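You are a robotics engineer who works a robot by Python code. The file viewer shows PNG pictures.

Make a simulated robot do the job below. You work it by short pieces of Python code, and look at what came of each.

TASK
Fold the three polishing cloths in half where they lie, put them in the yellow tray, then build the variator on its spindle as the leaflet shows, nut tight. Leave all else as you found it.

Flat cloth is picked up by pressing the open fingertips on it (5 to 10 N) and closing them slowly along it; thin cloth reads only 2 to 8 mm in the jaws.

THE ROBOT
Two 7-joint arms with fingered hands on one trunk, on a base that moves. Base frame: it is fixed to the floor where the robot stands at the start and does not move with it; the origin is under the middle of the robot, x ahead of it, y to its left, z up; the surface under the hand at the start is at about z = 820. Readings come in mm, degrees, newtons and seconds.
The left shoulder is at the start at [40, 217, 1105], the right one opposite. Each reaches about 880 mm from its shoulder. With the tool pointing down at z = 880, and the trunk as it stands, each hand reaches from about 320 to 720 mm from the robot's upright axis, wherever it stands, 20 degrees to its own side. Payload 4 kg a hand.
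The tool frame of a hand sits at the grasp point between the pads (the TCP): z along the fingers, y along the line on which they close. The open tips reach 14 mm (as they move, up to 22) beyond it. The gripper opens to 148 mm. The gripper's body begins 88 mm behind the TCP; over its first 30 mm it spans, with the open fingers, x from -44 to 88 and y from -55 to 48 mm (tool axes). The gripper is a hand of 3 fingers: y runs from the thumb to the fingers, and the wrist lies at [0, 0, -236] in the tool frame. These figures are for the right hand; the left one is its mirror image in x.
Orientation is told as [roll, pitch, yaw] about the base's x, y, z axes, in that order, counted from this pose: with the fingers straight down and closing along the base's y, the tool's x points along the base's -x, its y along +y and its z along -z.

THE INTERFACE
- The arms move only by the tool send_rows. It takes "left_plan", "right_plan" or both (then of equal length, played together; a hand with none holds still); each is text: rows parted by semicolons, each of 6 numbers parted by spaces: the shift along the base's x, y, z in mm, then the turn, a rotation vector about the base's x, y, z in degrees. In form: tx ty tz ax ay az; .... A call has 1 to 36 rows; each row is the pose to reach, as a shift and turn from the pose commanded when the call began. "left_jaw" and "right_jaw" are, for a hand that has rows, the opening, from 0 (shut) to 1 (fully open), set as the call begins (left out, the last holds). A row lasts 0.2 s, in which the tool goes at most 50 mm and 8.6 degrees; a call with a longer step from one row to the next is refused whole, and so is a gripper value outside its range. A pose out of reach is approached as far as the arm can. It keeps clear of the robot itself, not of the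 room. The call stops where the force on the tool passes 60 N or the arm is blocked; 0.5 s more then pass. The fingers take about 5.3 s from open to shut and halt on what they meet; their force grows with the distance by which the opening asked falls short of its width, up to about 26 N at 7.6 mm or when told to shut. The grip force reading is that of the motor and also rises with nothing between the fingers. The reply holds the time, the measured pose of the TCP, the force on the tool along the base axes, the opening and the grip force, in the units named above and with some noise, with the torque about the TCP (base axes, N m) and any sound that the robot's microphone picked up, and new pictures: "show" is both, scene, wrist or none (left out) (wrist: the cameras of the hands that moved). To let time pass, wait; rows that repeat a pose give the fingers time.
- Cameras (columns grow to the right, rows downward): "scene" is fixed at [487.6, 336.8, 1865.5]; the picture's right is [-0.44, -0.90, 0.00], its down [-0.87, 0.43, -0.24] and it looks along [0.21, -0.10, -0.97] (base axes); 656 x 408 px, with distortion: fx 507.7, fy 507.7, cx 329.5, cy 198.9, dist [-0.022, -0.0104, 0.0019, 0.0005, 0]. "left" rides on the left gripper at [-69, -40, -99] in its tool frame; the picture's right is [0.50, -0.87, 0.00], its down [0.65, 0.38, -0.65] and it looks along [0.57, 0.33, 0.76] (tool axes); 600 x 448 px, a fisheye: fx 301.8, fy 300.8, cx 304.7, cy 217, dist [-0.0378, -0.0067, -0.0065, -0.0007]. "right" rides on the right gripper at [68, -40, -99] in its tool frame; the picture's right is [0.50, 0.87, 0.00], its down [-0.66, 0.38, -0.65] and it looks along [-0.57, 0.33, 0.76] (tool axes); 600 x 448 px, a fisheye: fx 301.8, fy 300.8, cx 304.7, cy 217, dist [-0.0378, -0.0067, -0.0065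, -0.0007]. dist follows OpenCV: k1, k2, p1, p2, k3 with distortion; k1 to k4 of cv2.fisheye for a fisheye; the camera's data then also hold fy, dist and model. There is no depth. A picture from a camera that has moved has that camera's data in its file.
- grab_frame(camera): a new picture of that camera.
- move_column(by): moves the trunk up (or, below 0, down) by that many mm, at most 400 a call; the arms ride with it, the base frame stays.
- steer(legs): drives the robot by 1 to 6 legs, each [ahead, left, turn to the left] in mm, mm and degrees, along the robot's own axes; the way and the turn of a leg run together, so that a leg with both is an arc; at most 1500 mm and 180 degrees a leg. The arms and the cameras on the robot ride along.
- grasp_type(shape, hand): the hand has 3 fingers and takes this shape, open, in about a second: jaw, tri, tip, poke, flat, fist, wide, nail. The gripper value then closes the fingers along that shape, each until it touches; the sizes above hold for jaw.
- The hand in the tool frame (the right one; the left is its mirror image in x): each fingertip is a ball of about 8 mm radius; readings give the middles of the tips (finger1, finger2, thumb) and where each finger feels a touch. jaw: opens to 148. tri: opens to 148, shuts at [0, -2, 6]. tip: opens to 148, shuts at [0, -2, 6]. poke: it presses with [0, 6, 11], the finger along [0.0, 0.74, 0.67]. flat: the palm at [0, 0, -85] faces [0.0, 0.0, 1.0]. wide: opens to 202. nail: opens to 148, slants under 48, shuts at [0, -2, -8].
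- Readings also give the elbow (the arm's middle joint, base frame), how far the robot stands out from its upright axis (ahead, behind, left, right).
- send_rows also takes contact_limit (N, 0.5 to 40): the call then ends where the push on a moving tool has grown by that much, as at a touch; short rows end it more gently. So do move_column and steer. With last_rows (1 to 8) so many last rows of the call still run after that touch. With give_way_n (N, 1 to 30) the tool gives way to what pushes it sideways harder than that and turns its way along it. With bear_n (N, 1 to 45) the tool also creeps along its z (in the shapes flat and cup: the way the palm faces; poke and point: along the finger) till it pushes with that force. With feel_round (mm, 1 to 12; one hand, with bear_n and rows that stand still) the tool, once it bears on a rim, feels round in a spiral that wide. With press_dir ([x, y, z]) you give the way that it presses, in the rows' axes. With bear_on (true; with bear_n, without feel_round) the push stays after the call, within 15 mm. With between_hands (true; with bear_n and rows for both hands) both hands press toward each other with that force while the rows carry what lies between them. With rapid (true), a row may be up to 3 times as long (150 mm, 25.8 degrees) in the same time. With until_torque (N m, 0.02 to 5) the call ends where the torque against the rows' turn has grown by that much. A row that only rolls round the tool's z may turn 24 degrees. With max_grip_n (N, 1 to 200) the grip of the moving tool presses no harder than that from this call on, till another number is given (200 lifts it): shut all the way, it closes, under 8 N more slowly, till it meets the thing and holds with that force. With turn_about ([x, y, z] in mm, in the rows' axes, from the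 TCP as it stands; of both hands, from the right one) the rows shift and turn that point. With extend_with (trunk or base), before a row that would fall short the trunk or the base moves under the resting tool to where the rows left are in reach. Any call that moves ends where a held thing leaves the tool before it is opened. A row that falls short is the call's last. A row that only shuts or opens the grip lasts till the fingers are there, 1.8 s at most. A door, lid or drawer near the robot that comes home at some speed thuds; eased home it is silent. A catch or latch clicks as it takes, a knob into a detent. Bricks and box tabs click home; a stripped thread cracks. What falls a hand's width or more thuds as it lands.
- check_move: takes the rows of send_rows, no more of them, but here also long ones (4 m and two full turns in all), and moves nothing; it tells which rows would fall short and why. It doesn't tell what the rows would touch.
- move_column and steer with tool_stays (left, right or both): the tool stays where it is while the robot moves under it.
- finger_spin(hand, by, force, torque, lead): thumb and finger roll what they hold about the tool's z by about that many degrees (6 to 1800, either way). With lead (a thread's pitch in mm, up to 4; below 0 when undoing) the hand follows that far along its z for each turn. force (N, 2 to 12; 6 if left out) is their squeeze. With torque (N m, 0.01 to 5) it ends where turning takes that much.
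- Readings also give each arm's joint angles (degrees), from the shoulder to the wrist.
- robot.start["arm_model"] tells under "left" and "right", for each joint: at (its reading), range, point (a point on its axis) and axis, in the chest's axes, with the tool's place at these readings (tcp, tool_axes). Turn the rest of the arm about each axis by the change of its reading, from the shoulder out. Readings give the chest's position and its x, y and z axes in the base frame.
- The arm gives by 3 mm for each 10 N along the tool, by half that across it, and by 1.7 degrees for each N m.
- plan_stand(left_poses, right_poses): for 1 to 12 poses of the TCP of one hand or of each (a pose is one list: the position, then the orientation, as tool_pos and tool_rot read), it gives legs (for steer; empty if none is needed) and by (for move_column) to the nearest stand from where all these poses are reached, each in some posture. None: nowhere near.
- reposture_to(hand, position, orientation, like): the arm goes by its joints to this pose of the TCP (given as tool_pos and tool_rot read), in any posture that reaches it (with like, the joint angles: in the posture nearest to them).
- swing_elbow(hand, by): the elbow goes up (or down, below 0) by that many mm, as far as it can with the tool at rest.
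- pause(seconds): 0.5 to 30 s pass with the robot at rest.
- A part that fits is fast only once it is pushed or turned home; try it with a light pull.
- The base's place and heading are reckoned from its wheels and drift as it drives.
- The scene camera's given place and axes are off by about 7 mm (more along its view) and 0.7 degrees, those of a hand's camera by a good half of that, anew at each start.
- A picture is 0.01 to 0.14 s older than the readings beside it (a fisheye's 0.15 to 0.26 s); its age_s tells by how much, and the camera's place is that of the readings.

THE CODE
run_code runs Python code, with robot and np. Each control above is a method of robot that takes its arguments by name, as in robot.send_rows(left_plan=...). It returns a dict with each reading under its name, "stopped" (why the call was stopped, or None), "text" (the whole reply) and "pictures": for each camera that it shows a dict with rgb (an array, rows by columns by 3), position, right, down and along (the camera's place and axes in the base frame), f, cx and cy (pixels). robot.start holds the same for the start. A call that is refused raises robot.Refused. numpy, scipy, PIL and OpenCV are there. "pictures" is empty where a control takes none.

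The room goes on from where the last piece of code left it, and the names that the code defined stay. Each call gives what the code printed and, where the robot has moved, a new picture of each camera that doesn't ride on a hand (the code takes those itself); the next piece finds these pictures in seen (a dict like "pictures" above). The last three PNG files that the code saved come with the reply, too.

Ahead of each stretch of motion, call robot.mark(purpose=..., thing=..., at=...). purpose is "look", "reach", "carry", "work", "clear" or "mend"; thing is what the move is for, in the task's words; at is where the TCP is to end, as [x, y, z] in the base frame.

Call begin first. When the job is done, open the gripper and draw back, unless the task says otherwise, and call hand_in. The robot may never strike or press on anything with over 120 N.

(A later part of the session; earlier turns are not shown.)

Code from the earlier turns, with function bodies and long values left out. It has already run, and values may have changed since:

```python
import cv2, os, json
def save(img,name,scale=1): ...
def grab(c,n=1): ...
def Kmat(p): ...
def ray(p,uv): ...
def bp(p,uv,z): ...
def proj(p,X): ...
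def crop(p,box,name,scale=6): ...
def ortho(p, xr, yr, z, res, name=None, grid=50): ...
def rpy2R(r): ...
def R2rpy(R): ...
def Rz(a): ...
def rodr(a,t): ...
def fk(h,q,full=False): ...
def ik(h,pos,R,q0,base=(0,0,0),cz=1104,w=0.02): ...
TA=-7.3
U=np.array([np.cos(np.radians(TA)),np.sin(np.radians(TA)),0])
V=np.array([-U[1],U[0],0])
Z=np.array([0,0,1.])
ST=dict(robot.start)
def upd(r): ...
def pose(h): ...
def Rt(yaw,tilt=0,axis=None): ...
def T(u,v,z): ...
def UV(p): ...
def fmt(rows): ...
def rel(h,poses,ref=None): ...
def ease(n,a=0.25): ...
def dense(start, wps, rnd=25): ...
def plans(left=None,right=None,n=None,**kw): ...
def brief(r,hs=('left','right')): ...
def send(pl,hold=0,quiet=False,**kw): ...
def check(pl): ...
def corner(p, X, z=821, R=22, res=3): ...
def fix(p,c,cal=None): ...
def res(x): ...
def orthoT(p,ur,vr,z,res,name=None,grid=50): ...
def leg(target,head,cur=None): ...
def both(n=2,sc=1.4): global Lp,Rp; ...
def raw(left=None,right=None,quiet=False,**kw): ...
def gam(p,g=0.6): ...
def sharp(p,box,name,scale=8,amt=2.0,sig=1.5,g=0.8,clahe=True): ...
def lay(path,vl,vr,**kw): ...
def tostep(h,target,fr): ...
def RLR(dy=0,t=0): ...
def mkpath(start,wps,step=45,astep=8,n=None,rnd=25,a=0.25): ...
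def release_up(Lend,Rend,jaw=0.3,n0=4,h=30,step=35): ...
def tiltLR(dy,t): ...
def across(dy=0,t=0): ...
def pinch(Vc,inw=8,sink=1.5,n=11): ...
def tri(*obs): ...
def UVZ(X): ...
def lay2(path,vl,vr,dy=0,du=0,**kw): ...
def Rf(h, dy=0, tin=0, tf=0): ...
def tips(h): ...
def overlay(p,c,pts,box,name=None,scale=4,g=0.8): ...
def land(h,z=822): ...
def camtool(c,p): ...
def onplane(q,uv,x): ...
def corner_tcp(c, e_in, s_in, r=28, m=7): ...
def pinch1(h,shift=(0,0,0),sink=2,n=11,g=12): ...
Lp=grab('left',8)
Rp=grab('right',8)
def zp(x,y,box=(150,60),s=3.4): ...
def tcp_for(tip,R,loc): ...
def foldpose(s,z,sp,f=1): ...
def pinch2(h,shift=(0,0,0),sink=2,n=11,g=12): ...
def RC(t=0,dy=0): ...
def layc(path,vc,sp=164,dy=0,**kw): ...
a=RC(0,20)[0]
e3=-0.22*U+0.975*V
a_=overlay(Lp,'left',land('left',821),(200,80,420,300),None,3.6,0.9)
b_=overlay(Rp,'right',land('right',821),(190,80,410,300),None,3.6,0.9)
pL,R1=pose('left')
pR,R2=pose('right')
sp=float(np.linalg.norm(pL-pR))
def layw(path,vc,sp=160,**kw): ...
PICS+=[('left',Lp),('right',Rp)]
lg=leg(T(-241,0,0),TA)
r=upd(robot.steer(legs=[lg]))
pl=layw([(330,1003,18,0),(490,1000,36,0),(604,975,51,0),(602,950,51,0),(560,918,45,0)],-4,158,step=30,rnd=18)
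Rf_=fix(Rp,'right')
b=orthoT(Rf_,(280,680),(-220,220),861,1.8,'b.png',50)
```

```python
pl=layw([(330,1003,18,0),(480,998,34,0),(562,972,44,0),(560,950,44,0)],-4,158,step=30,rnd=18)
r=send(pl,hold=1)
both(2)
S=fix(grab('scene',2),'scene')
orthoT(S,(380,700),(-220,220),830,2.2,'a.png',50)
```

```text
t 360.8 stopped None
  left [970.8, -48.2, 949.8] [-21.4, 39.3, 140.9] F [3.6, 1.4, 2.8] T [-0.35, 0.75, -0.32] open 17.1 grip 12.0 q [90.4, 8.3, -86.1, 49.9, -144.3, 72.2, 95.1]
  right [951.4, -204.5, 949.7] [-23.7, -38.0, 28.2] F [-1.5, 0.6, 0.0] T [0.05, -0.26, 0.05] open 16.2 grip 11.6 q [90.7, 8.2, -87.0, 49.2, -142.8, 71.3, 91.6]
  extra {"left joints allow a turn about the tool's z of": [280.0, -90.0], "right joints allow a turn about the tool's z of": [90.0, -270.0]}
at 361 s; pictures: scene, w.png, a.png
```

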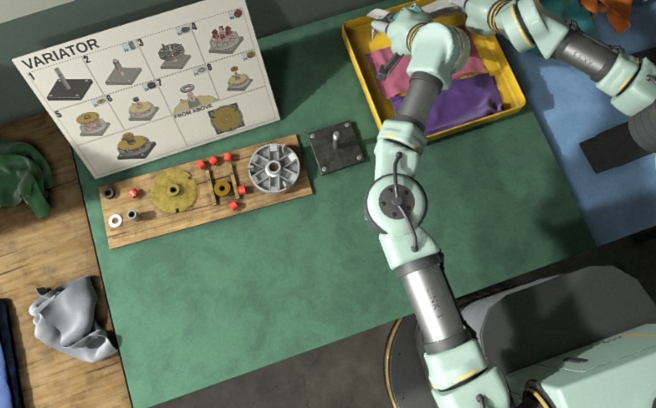

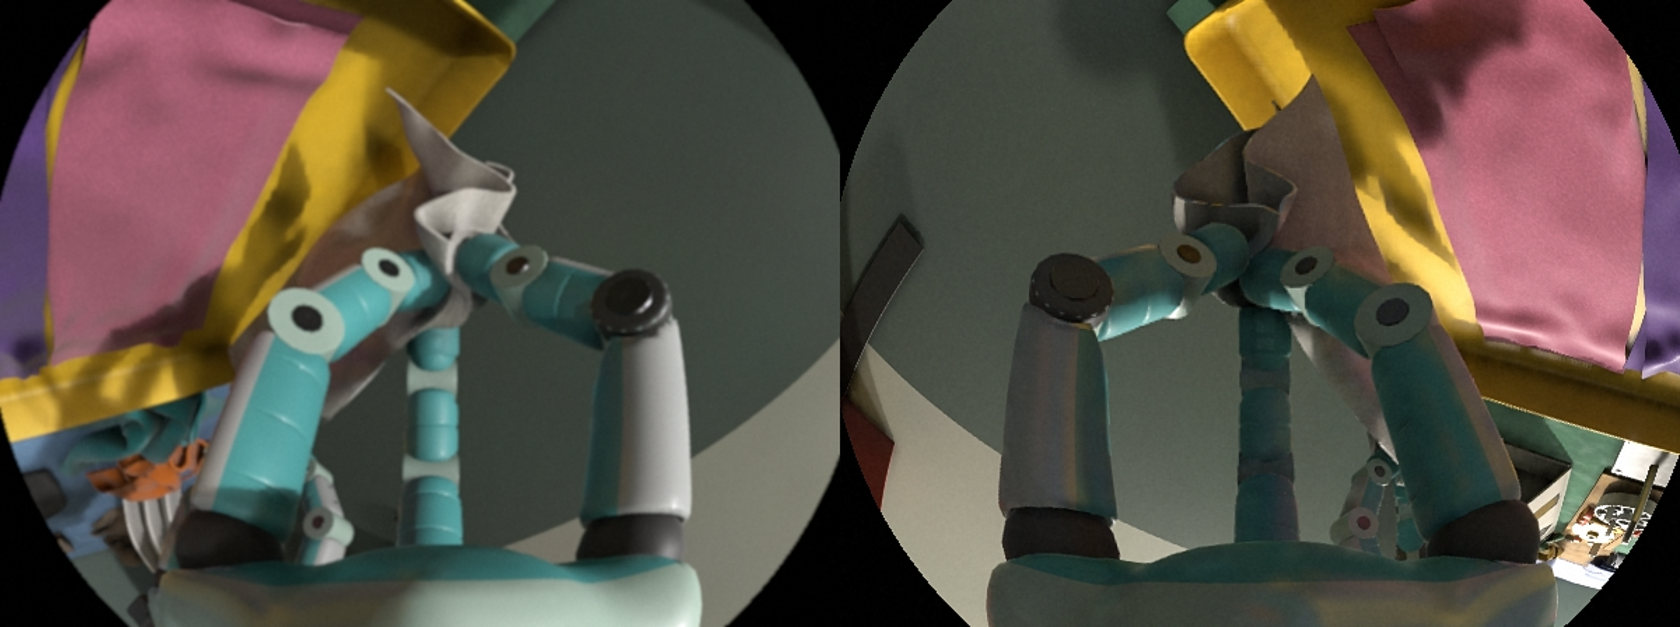

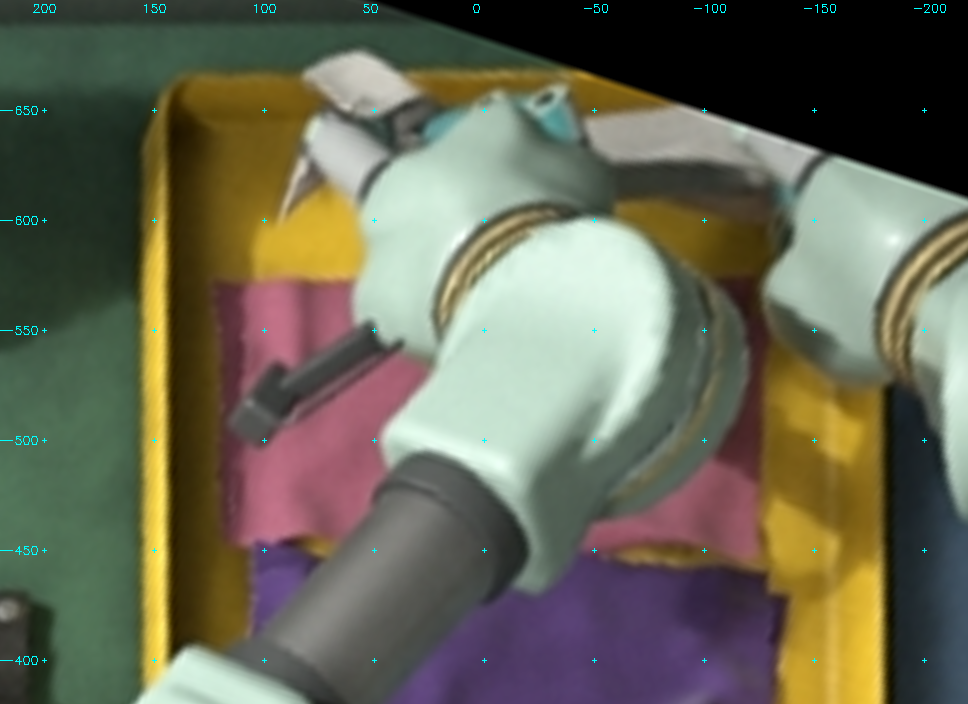

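```python
pl=layw([(582,944,48,0),(578,925,47,0),(545,904,41,0),(515,882,33,0),(500,862,27,0)],-4,159,step=16,rnd=12)
r=send(pl,hold=1)
both(2)
S=fix(grab('scene',2),'scene')
orthoT(S,(380,700),(-220,220),830,2.2,'a.png',50)
```

```text
t 363.6 stopped None
  left [911.0, -40.2, 862.2] [-11.5, 24.4, 146.3] F [4.9, 0.5, 2.5] T [-0.38, 0.92, -0.21] open 17.1 grip 12.4 q [86.5, 9.0, -87.9, 51.4, -136.5, 82.1, 88.9]
  right [890.2, -198.1, 862.9] [-12.9, -24.0, 22.2] F [-1.0, 1.3, 0.4] T [0.02, -0.19, 0.03] open 16.2 grip 12.2 q [86.9, 9.4, -88.9, 51.9, -135.5, 81.4, 86.3]
  extra {"left joints allow a turn about the tool's z of": [270.0, -90.0], "right joints allow a turn about the tool's z of": [100.0, -260.0]}
at 364 s; pictures: scene, w.png, a.png
```

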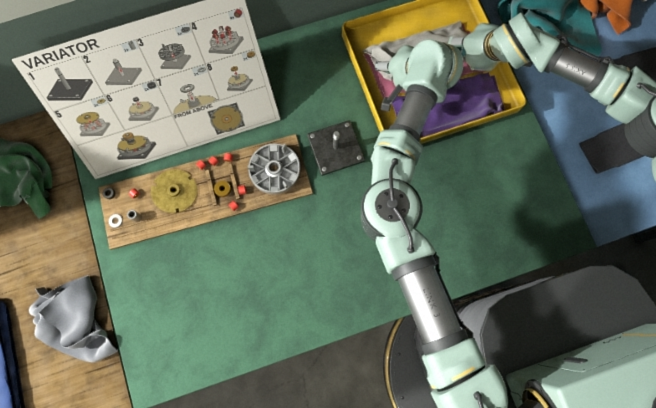

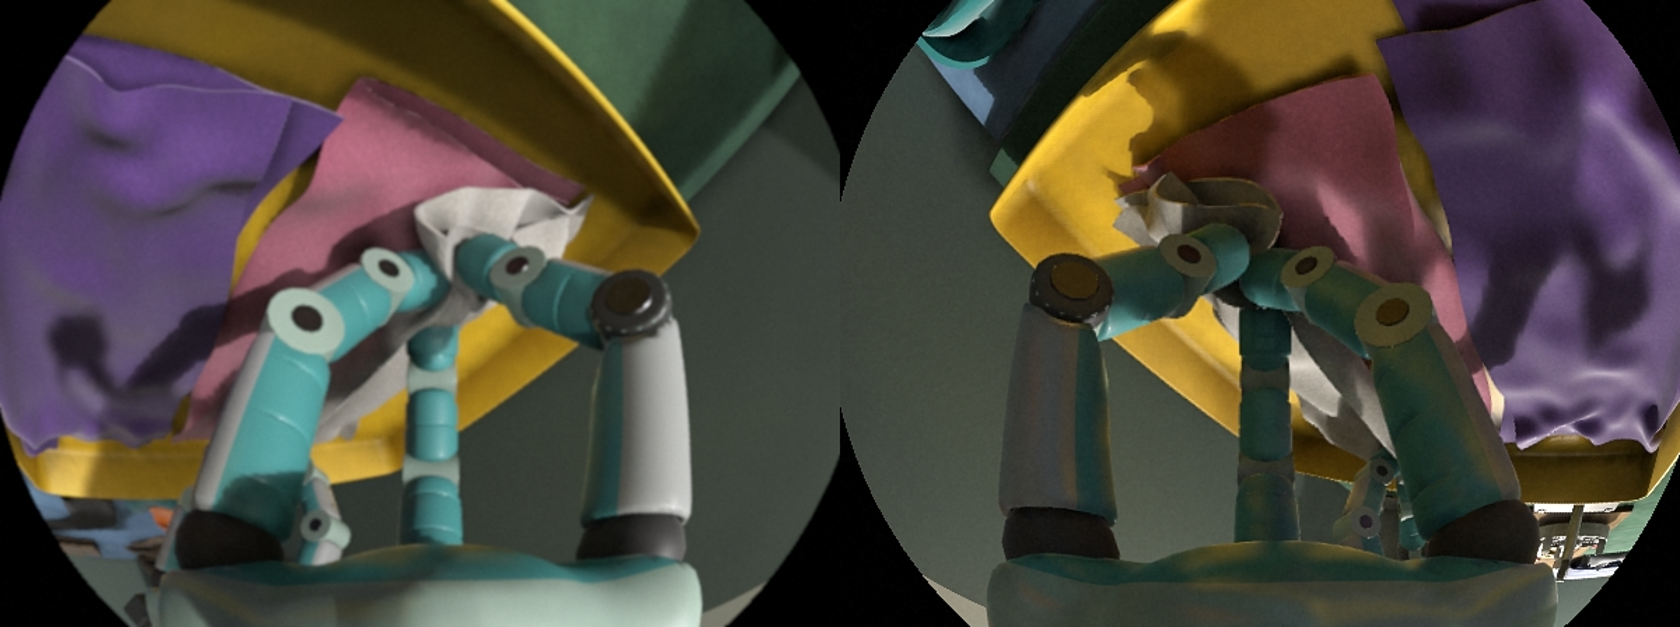

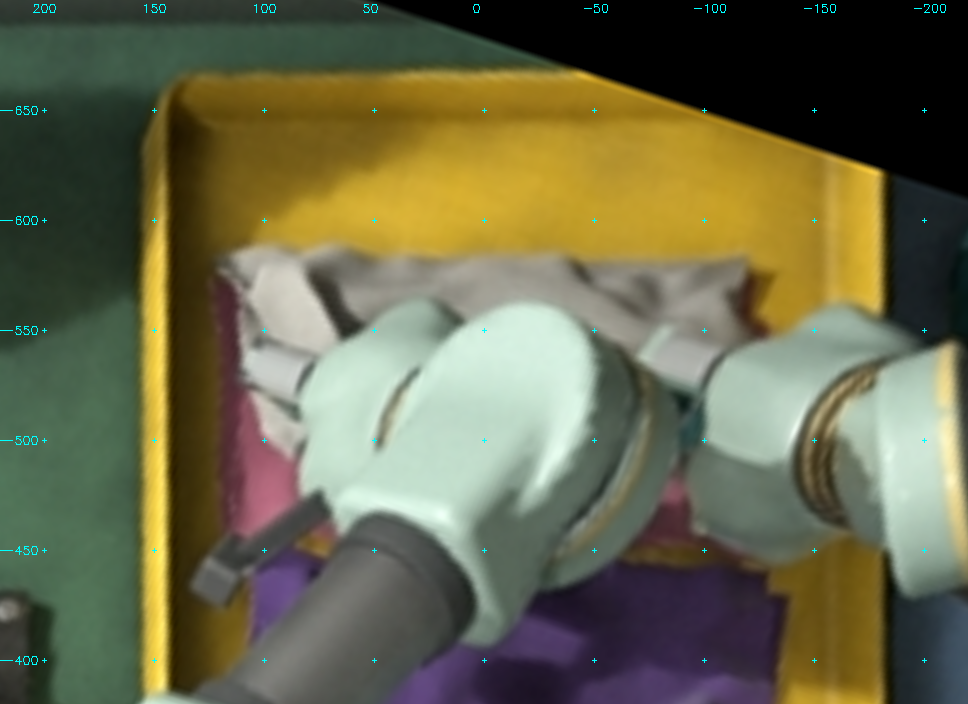

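```python
robot.mark(purpose='clear',thing='white polishing cloth',at=list(map(float,T(300,-90,960))))
f=np.minimum(1,np.linspace(0.2,1.4,9))
r=raw(left=[(V*4-Z*2)*t for t in f],right=[(-V*4-Z*2)*t for t in f],left_jaw=0.27,right_jaw=0.27)
both(2)
```

```text
t 366.5 stopped None
  left [911.3, -35.8, 860.0] [-11.6, 24.5, 146.3] F [4.0, 2.1, 2.2] T [-0.43, 0.73, -0.24] open 41.0 grip 0.1 q [86.2, 9.6, -88.0, 52.0, -136.5, 81.9, 88.9]
  right [889.8, -202.3, 860.6] [-12.9, -24.0, 22.2] F [-1.6, -0.2, 0.5] T [0.05, -0.25, 0.03] open 40.7 grip 0.0 q [86.6, 9.9, -88.9, 52.2, -135.4, 81.1, 86.2]
  extra {'left_mean force': [4.27, 2.05, 2.0], 'right_mean force': [-1.33, -0.13, 0.43], "left joints allow a turn about the tool's z of": [270.0, -90.0], "right joints allow a turn about the tool's z of": [100.0, -260.0]}
at 366 s; pictures: scene, w.png
```

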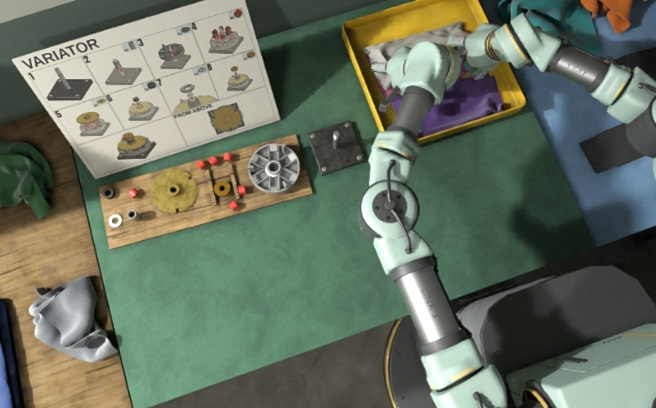

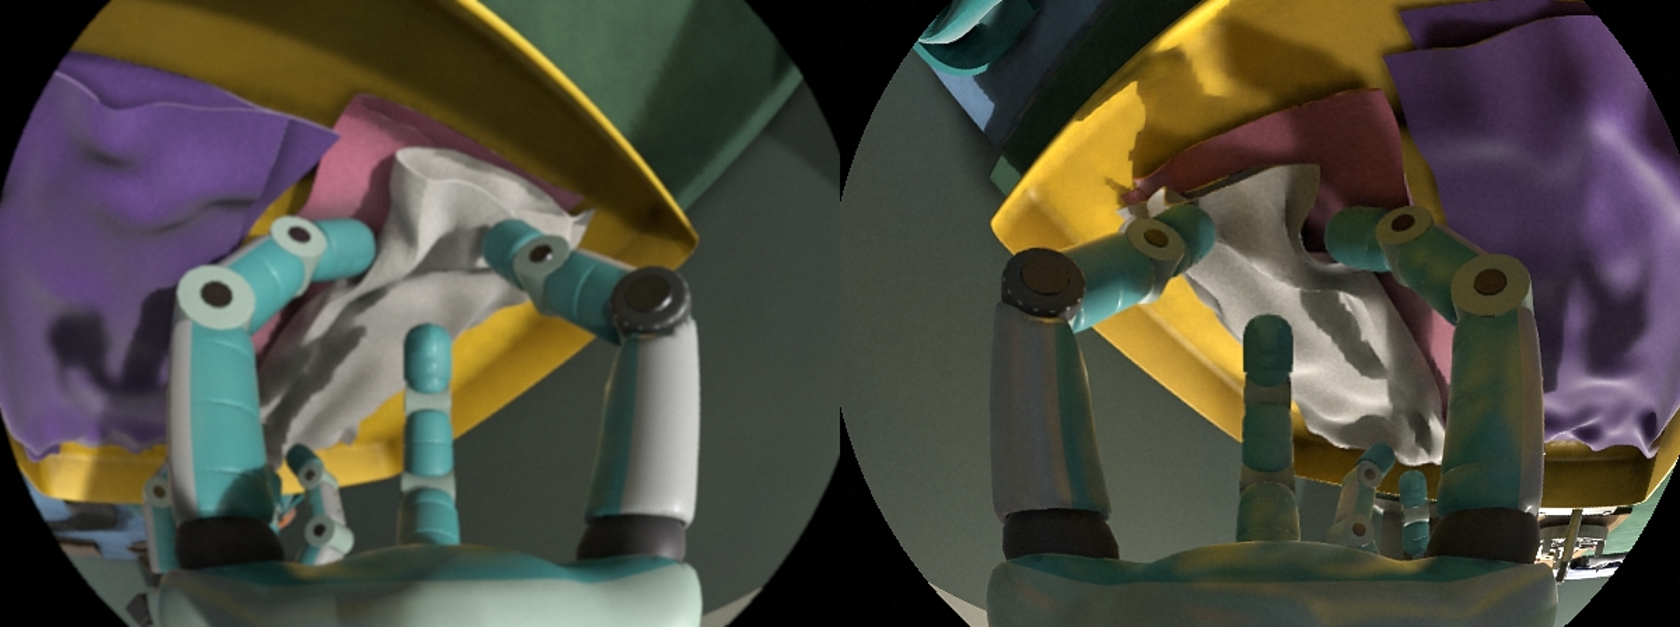

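```python
pL,R1=pose('left'); pR,R2=pose('right')
pl=plans(left=[(pL+Z*40-U*8,R1),(T(420,95,965),RC(20,10)[0])],right=[(pR+Z*40-U*8,R2),(T(420,-100,965),RC(20,-10)[1])],step=30,rnd=25)
r=send(pl,hold=1)
both(6)
S=fix(grab('scene',6),'scene')
orthoT(S,(300,700),(-220,220),835,2.2,'a.png',50)
a=gam(Lp,0.7);b=gam(Rp,0.7)
save(np.hstack([a['rgb'],b['rgb']]),'w.png',1.4)
```

```text
t 368.2 stopped None
  left [834.0, -11.1, 964.8] [-7.4, 18.9, 151.3] F [4.7, 2.3, 2.0] T [-0.47, 0.83, -0.21] open 41.0 grip 0.1 q [98.5, 18.7, -89.1, 73.1, -131.6, 101.4, 93.5]
  right [809.4, -205.1, 964.6] [-7.2, -18.7, 14.0] F [-0.6, -0.5, -0.5] T [0.07, -0.16, 0.02] open 40.7 grip 0.0 q [98.7, 18.6, -89.5, 72.6, -130.7, 100.8, 93.0]
  extra {"left joints allow a turn about the tool's z of": [270.0, -90.0], "right joints allow a turn about the tool's z of": [90.0, -270.0]}
at 368 s; pictures: scene, a.png, w.png
```

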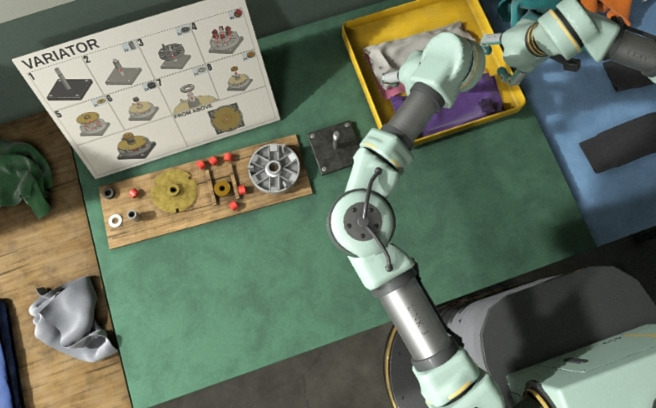

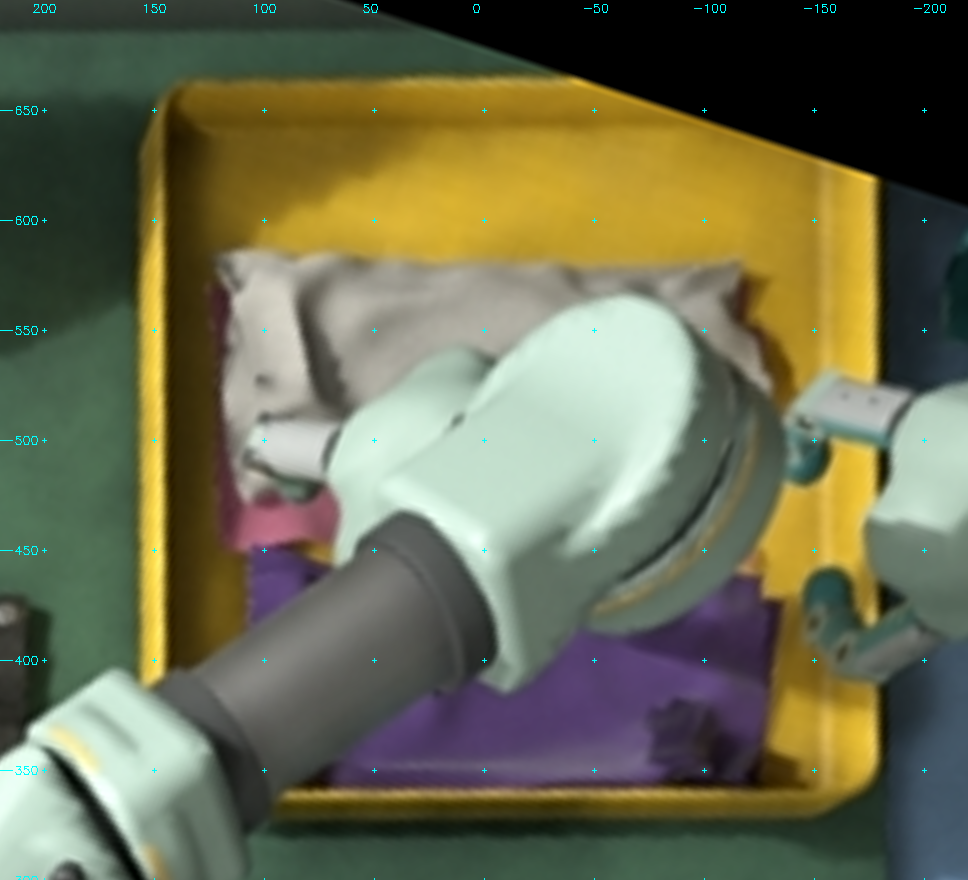

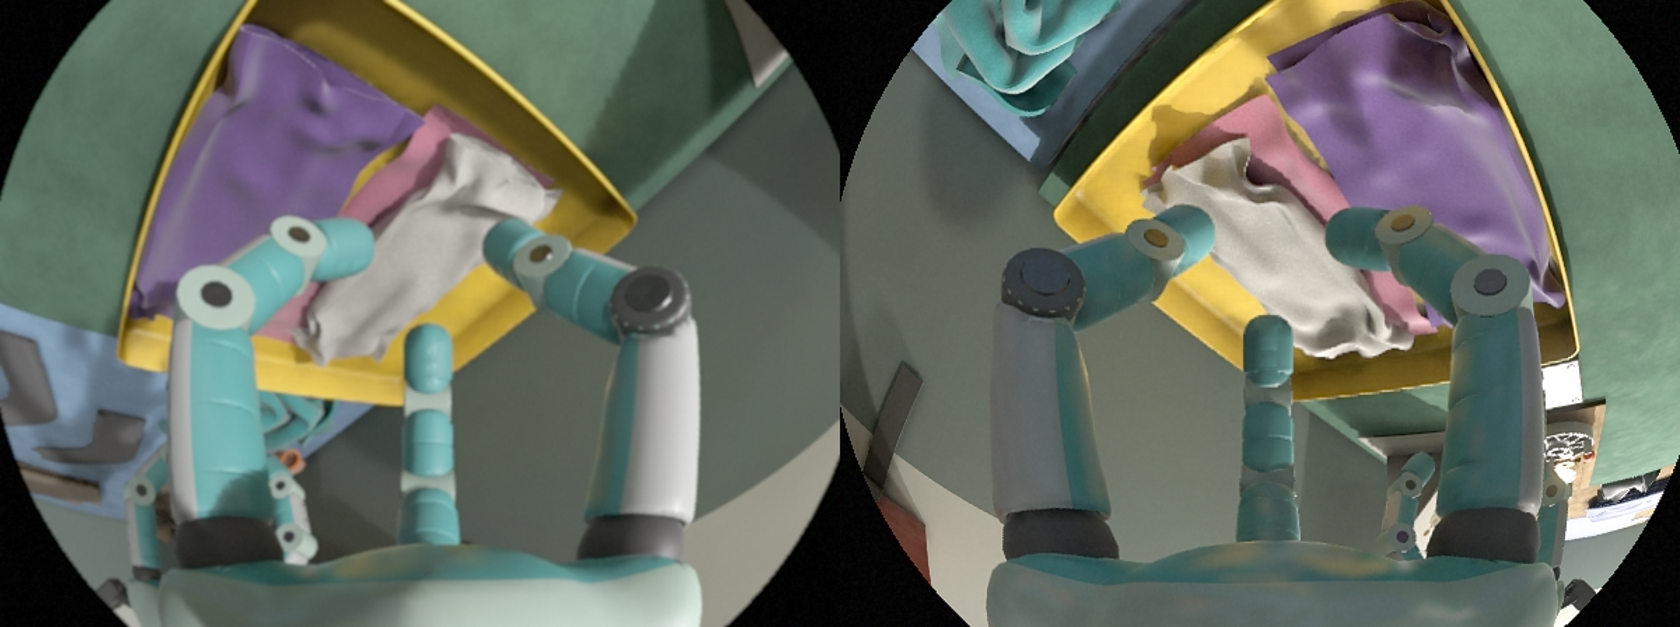

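```python
Lf=fix(Lp,'left');Rf_=fix(Rp,'right')
orthoT(gam(Lf,0.8),(320,660),(-170,170),840,2.5,'a.png',50)
orthoT(gam(Rf_,0.8),(320,660),(-170,170),840,2.5,'b.png',50)
im1=sharp(Lp,(270,70,430,200),'o.png',7,1.2)
```

```text
at 368 s; pictures: a.png, b.png, o.png
```

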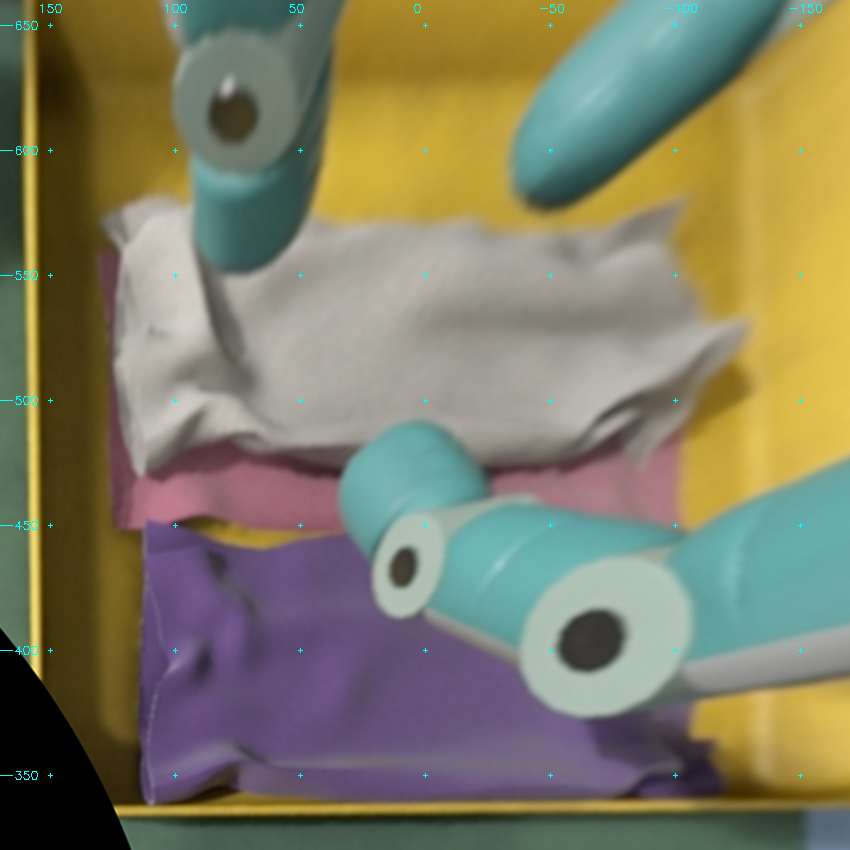

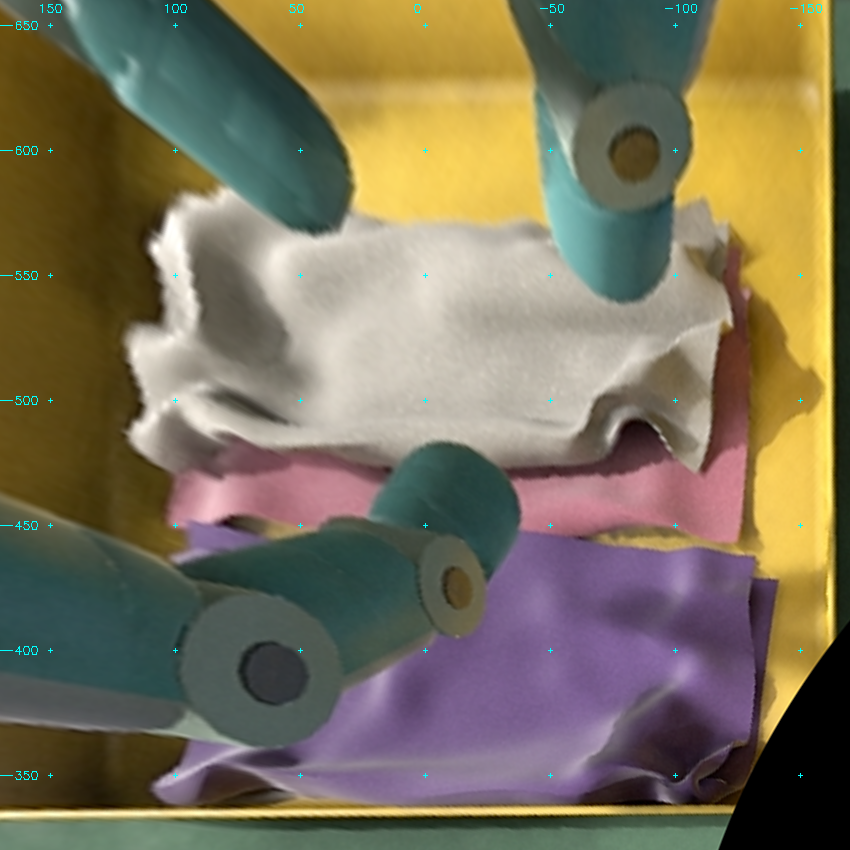

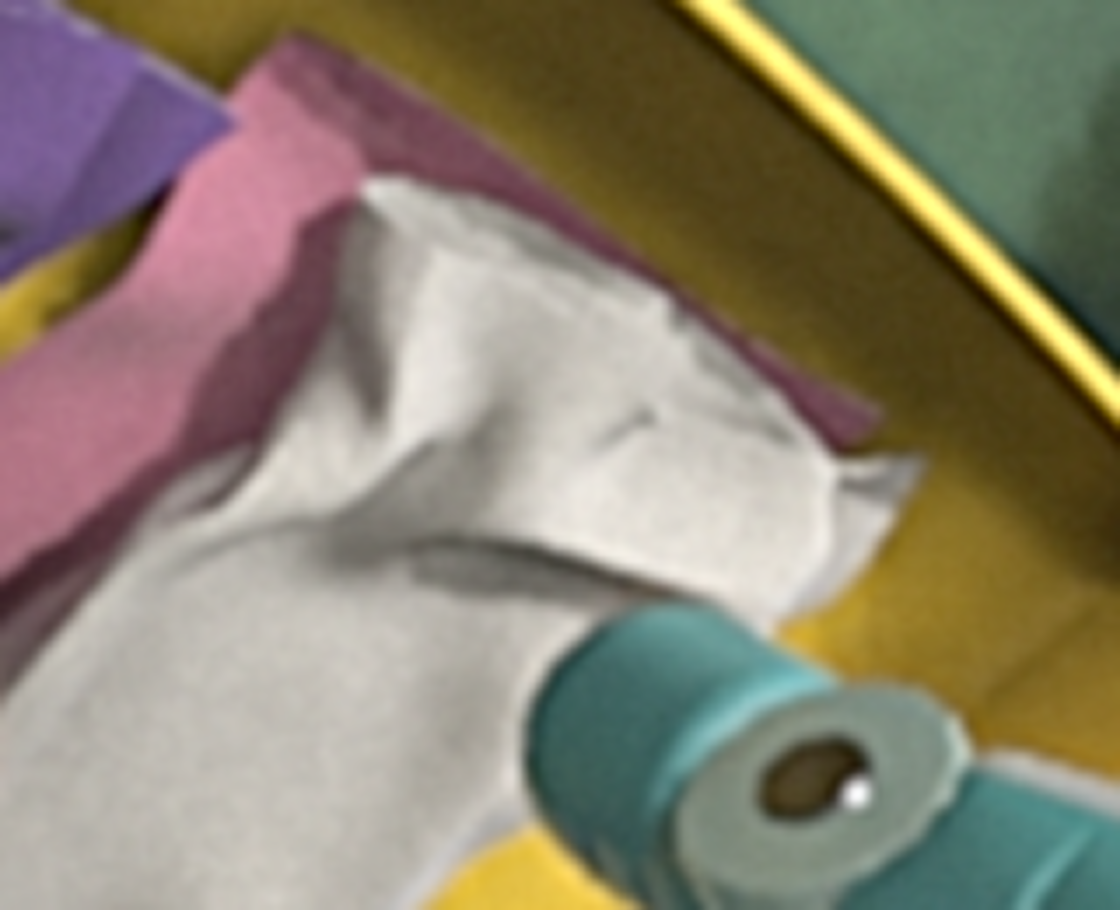

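```python
robot.mark(purpose='work',thing='white polishing cloth',at=list(map(float,T(492,-85,845))))
a,b=RC(27,6)[0],RC(27,-3)[1]
pl=plans(left=[(T(500,84,925),a),(T(522,80,885),a),(T(505,82,860),a),(T(493,84,843.5),a)],right=[(T(500,-88,925),b),(T(522,-82,885),b),(T(505,-84,860),b),(T(493,-86,843.5),b)],step=20,rnd=12)
r=send(pl,hold=1,left_jaw=0.05,right_jaw=0.05)
both(2)
```

```text
t 371.7 stopped None
  left [905.4, -31.6, 844.3] [-11.3, 24.3, 146.3] F [3.5, 2.5, 3.3] T [-0.47, 0.63, -0.22] open 6.3 grip 0.1 q [85.0, 11.0, -88.8, 54.5, -136.8, 80.7, 91.1]
  right [884.1, -199.4, 844.8] [-13.1, -24.0, 22.6] F [-1.2, -0.8, 2.2] T [0.11, -0.22, 0.06] open 6.9 grip 0.0 q [85.4, 10.5, -89.8, 54.3, -136.1, 79.8, 88.5]
  extra {"left joints allow a turn about the tool's z of": [270.0, -90.0], "right joints allow a turn about the tool's z of": [100.0, -270.0]}
at 372 s; pictures: scene, w.png
```

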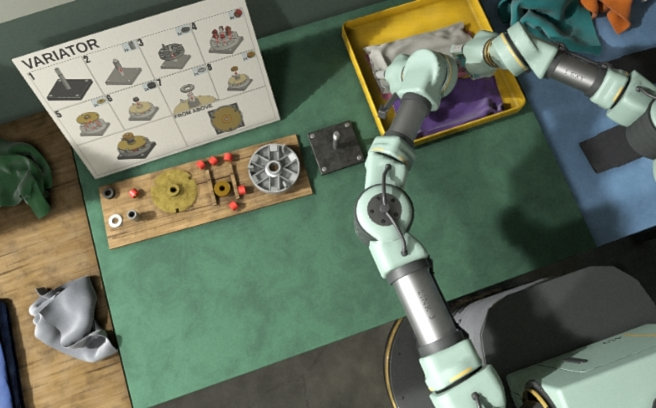

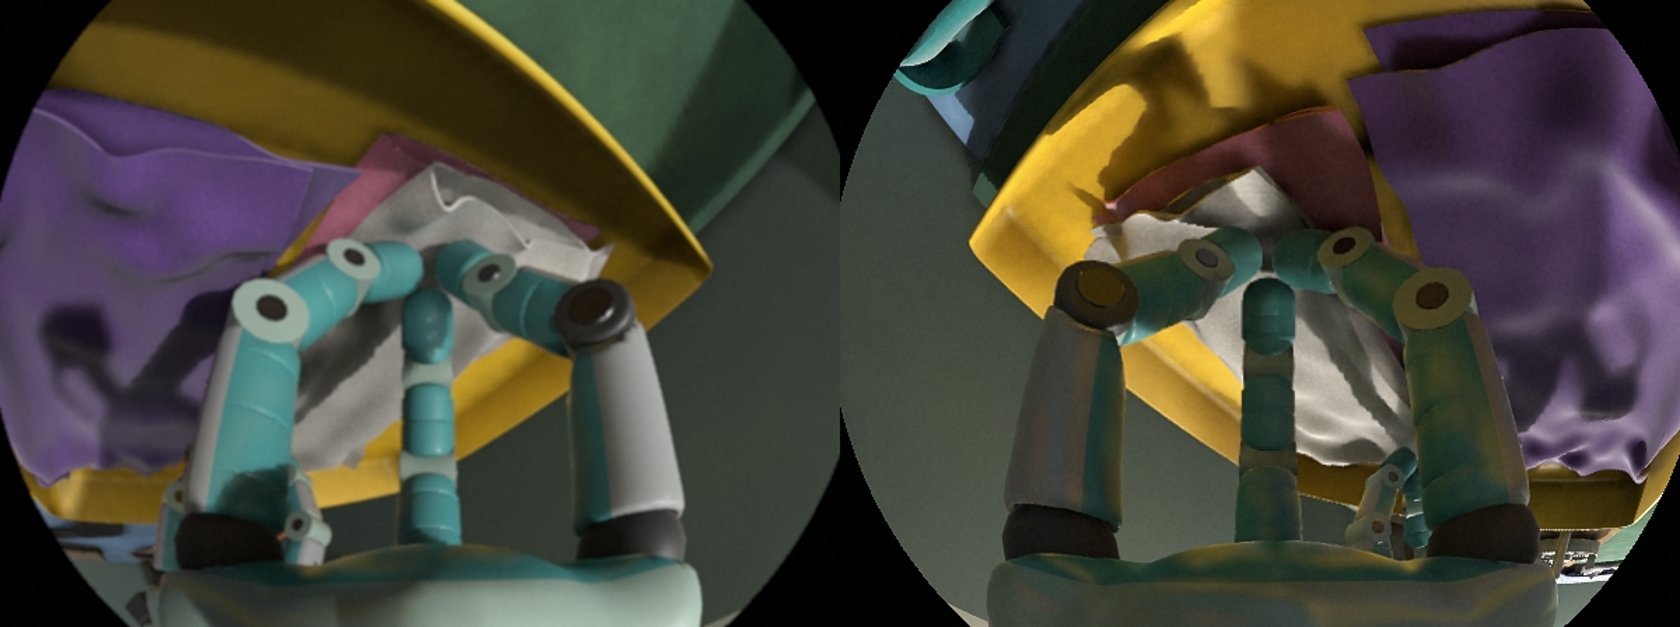

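```python
def pat(L,R):
    pL=pose('left')[0]; pR=pose('right')[0]
    a2,b2=RC(30,6)[0],RC(30,-3)[1]
    pl=plans(left=[(pL+Z*32,a2),(T(L[0]+4,L[1],878),a2),(T(L[0],L[1],843),a2)],right=[(pR+Z*32,b2),(T(R[0]+4,R[1],878),b2),(T(R[0],R[1],843),b2)],step=22,rnd=14)
    return send(pl,hold=1)
r=pat((492,32),(528,-104))
if not r['stopped']: r=pat((535,96),(490,-38))
robot.mark(purpose='clear',thing='white polishing cloth',at=list(map(float,T(230,-110,980))))
pL,R1=pose('left'); pR,R2=pose('right')
pl=plans(left=[(pL+Z*45-U*8,R1),(T(420,110,970),RC(20,15)[0])],right=[(pR+Z*45-U*8,R2),(T(420,-90,970),RC(20,-15)[1])],step=35,rnd=25)
r=send(pl)
both(5)
Lf=fix(Lp,'left');Rf_=fix(Rp,'right')
orthoT(gam(Lf,0.8),(320,660),(-170,170),838,2.5,'a.png',50)
orthoT(gam(Rf_,0.8),(320,660),(-170,170),838,2.5,'b.png',50)
```

```text
t 374.1 stopped None
  left [897.2, -82.7, 843.6] [-13.3, 27.3, 145.5] F [3.9, 2.9, 4.3] T [-0.45, 0.75, -0.29] open 6.4 grip 0.1 q [84.5, 5.5, -89.7, 53.8, -141.2, 79.5, 97.7]
  right [917.1, -222.1, 843.0] [-14.8, -26.4, 23.0] F [-2.0, -0.1, 3.8] T [0.01, -0.17, 0.02] open 7.8 grip 0.0 q [84.3, 7.1, -87.8, 41.6, -134.2, 73.5, 82.1]
  extra {"left joints allow a turn about the tool's z of": [280.0, -80.0], "right joints allow a turn about the tool's z of": [100.0, -260.0]}
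t 376.5 stopped None
  left [950.2, -24.8, 843.1] [-13.3, 27.3, 145.4] F [4.1, 2.8, 5.1] T [-0.53, 0.9, -0.32] open 6.6 grip 0.1 q [83.9, 5.1, -86.1, 36.8, -134.2, 72.7, 82.5]
  right [886.2, -151.9, 842.8] [-14.7, -26.4, 23.4] F [-1.5, 0.0, 3.4] T [0.02, -0.22, 0.04] open 7.4 grip 0.1 q [85.0, 5.9, -91.0, 54.6, -139.8, 78.7, 95.0]
  extra {"left joints allow a turn about the tool's z of": [260.0, -100.0], "right joints allow a turn about the tool's z of": [90.0, -270.0]}
t 379.3 stopped None
  left [836.0, 3.8, 968.7] [-5.7, 19.1, 156.8] F [4.8, 2.2, 2.5] T [-0.45, 0.87, -0.19] open 6.3 grip 0.2 q [99.0, 20.3, -89.1, 73.5, -131.2, 101.8, 97.2]
  right [810.4, -194.0, 969.1] [-5.3, -19.2, 8.6] F [-0.5, -0.1, -0.1] T [0.05, -0.13, 0.0] open 7.6 grip 0.0 q [99.2, 17.2, -89.4, 71.5, -130.5, 101.2, 98.3]
  extra {"left joints allow a turn about the tool's z of": [270.0, -90.0], "right joints allow a turn about the tool's z of": [90.0, -270.0]}
at 379 s; pictures: scene, w.png, a.png, b.png
```

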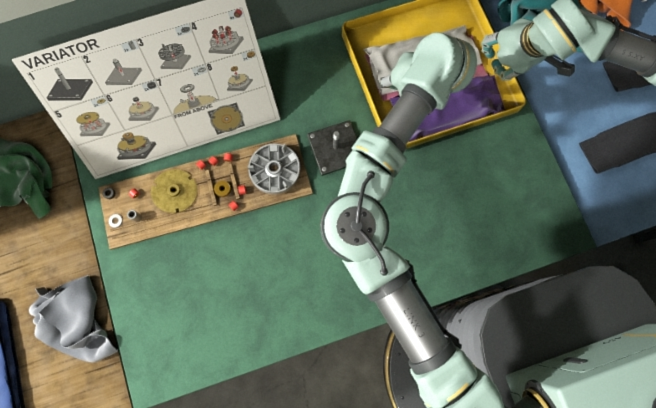

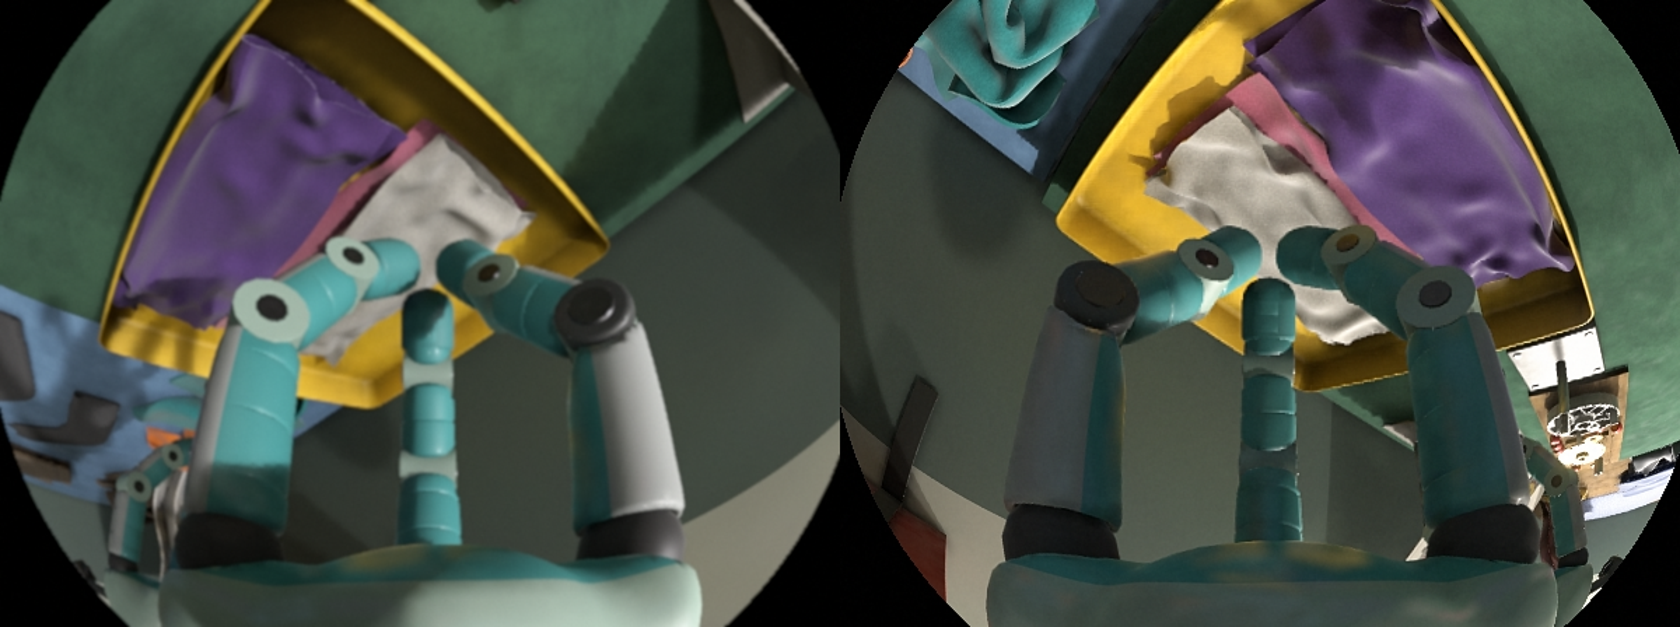

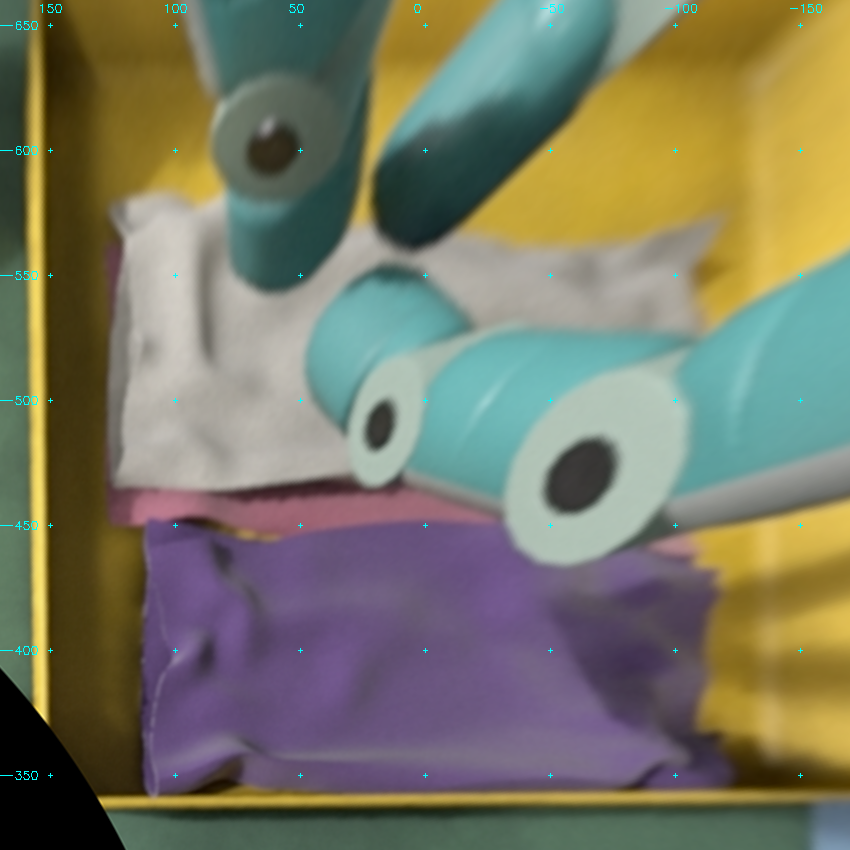

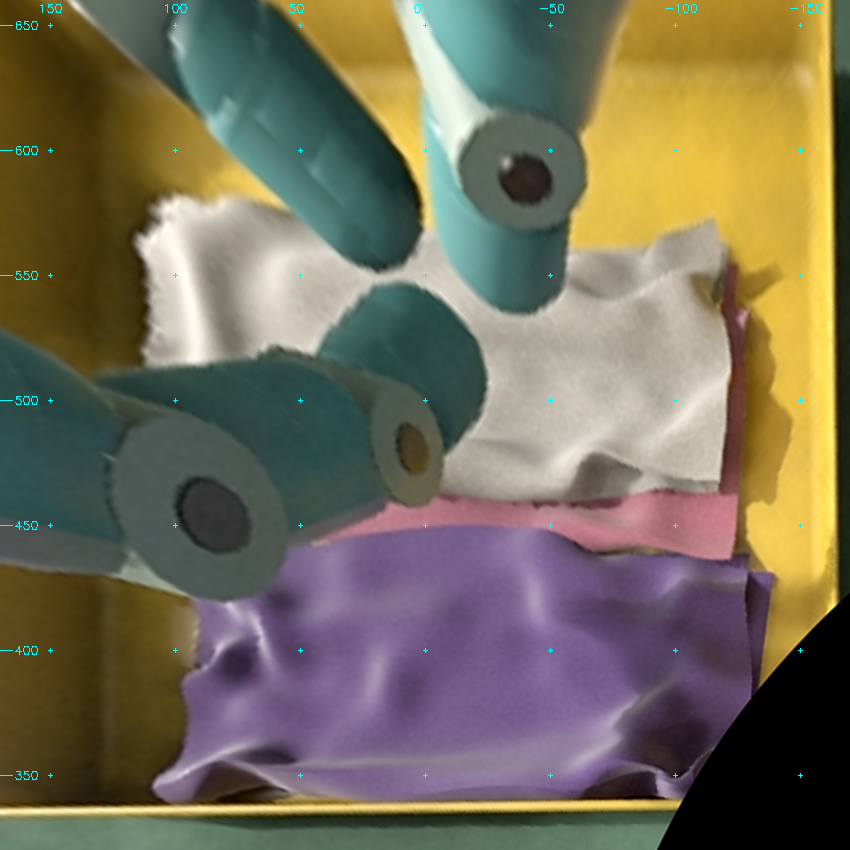

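```python
Sx=fix(grab('scene',40),'scene')
src=np.float32([[12,58],[254,0],[282,120],[96,178]])
print(len(PICS))
im=np.clip(Sx['rgb'],0,255).astype(np.float32)
im=im+1.5*(im-cv2.GaussianBlur(im,(0,0),1.2))
src=np.float32([[12,58],[253,-10],[282,120],[96,178]])
H=cv2.getPerspectiveTransform(src,np.float32([[0,0],[1500,0],[1500,1060],[0,1060]]))
save(cv2.warpPerspective(im,H,(1500,1060),flags=cv2.INTER_CUBIC).clip(0,255),'a.png')
sharp(Sx,(90,110,380,255),'b.png',5.5,1.5,1.2)
```

```text
12
at 379 s; pictures: a.png, b.png
```

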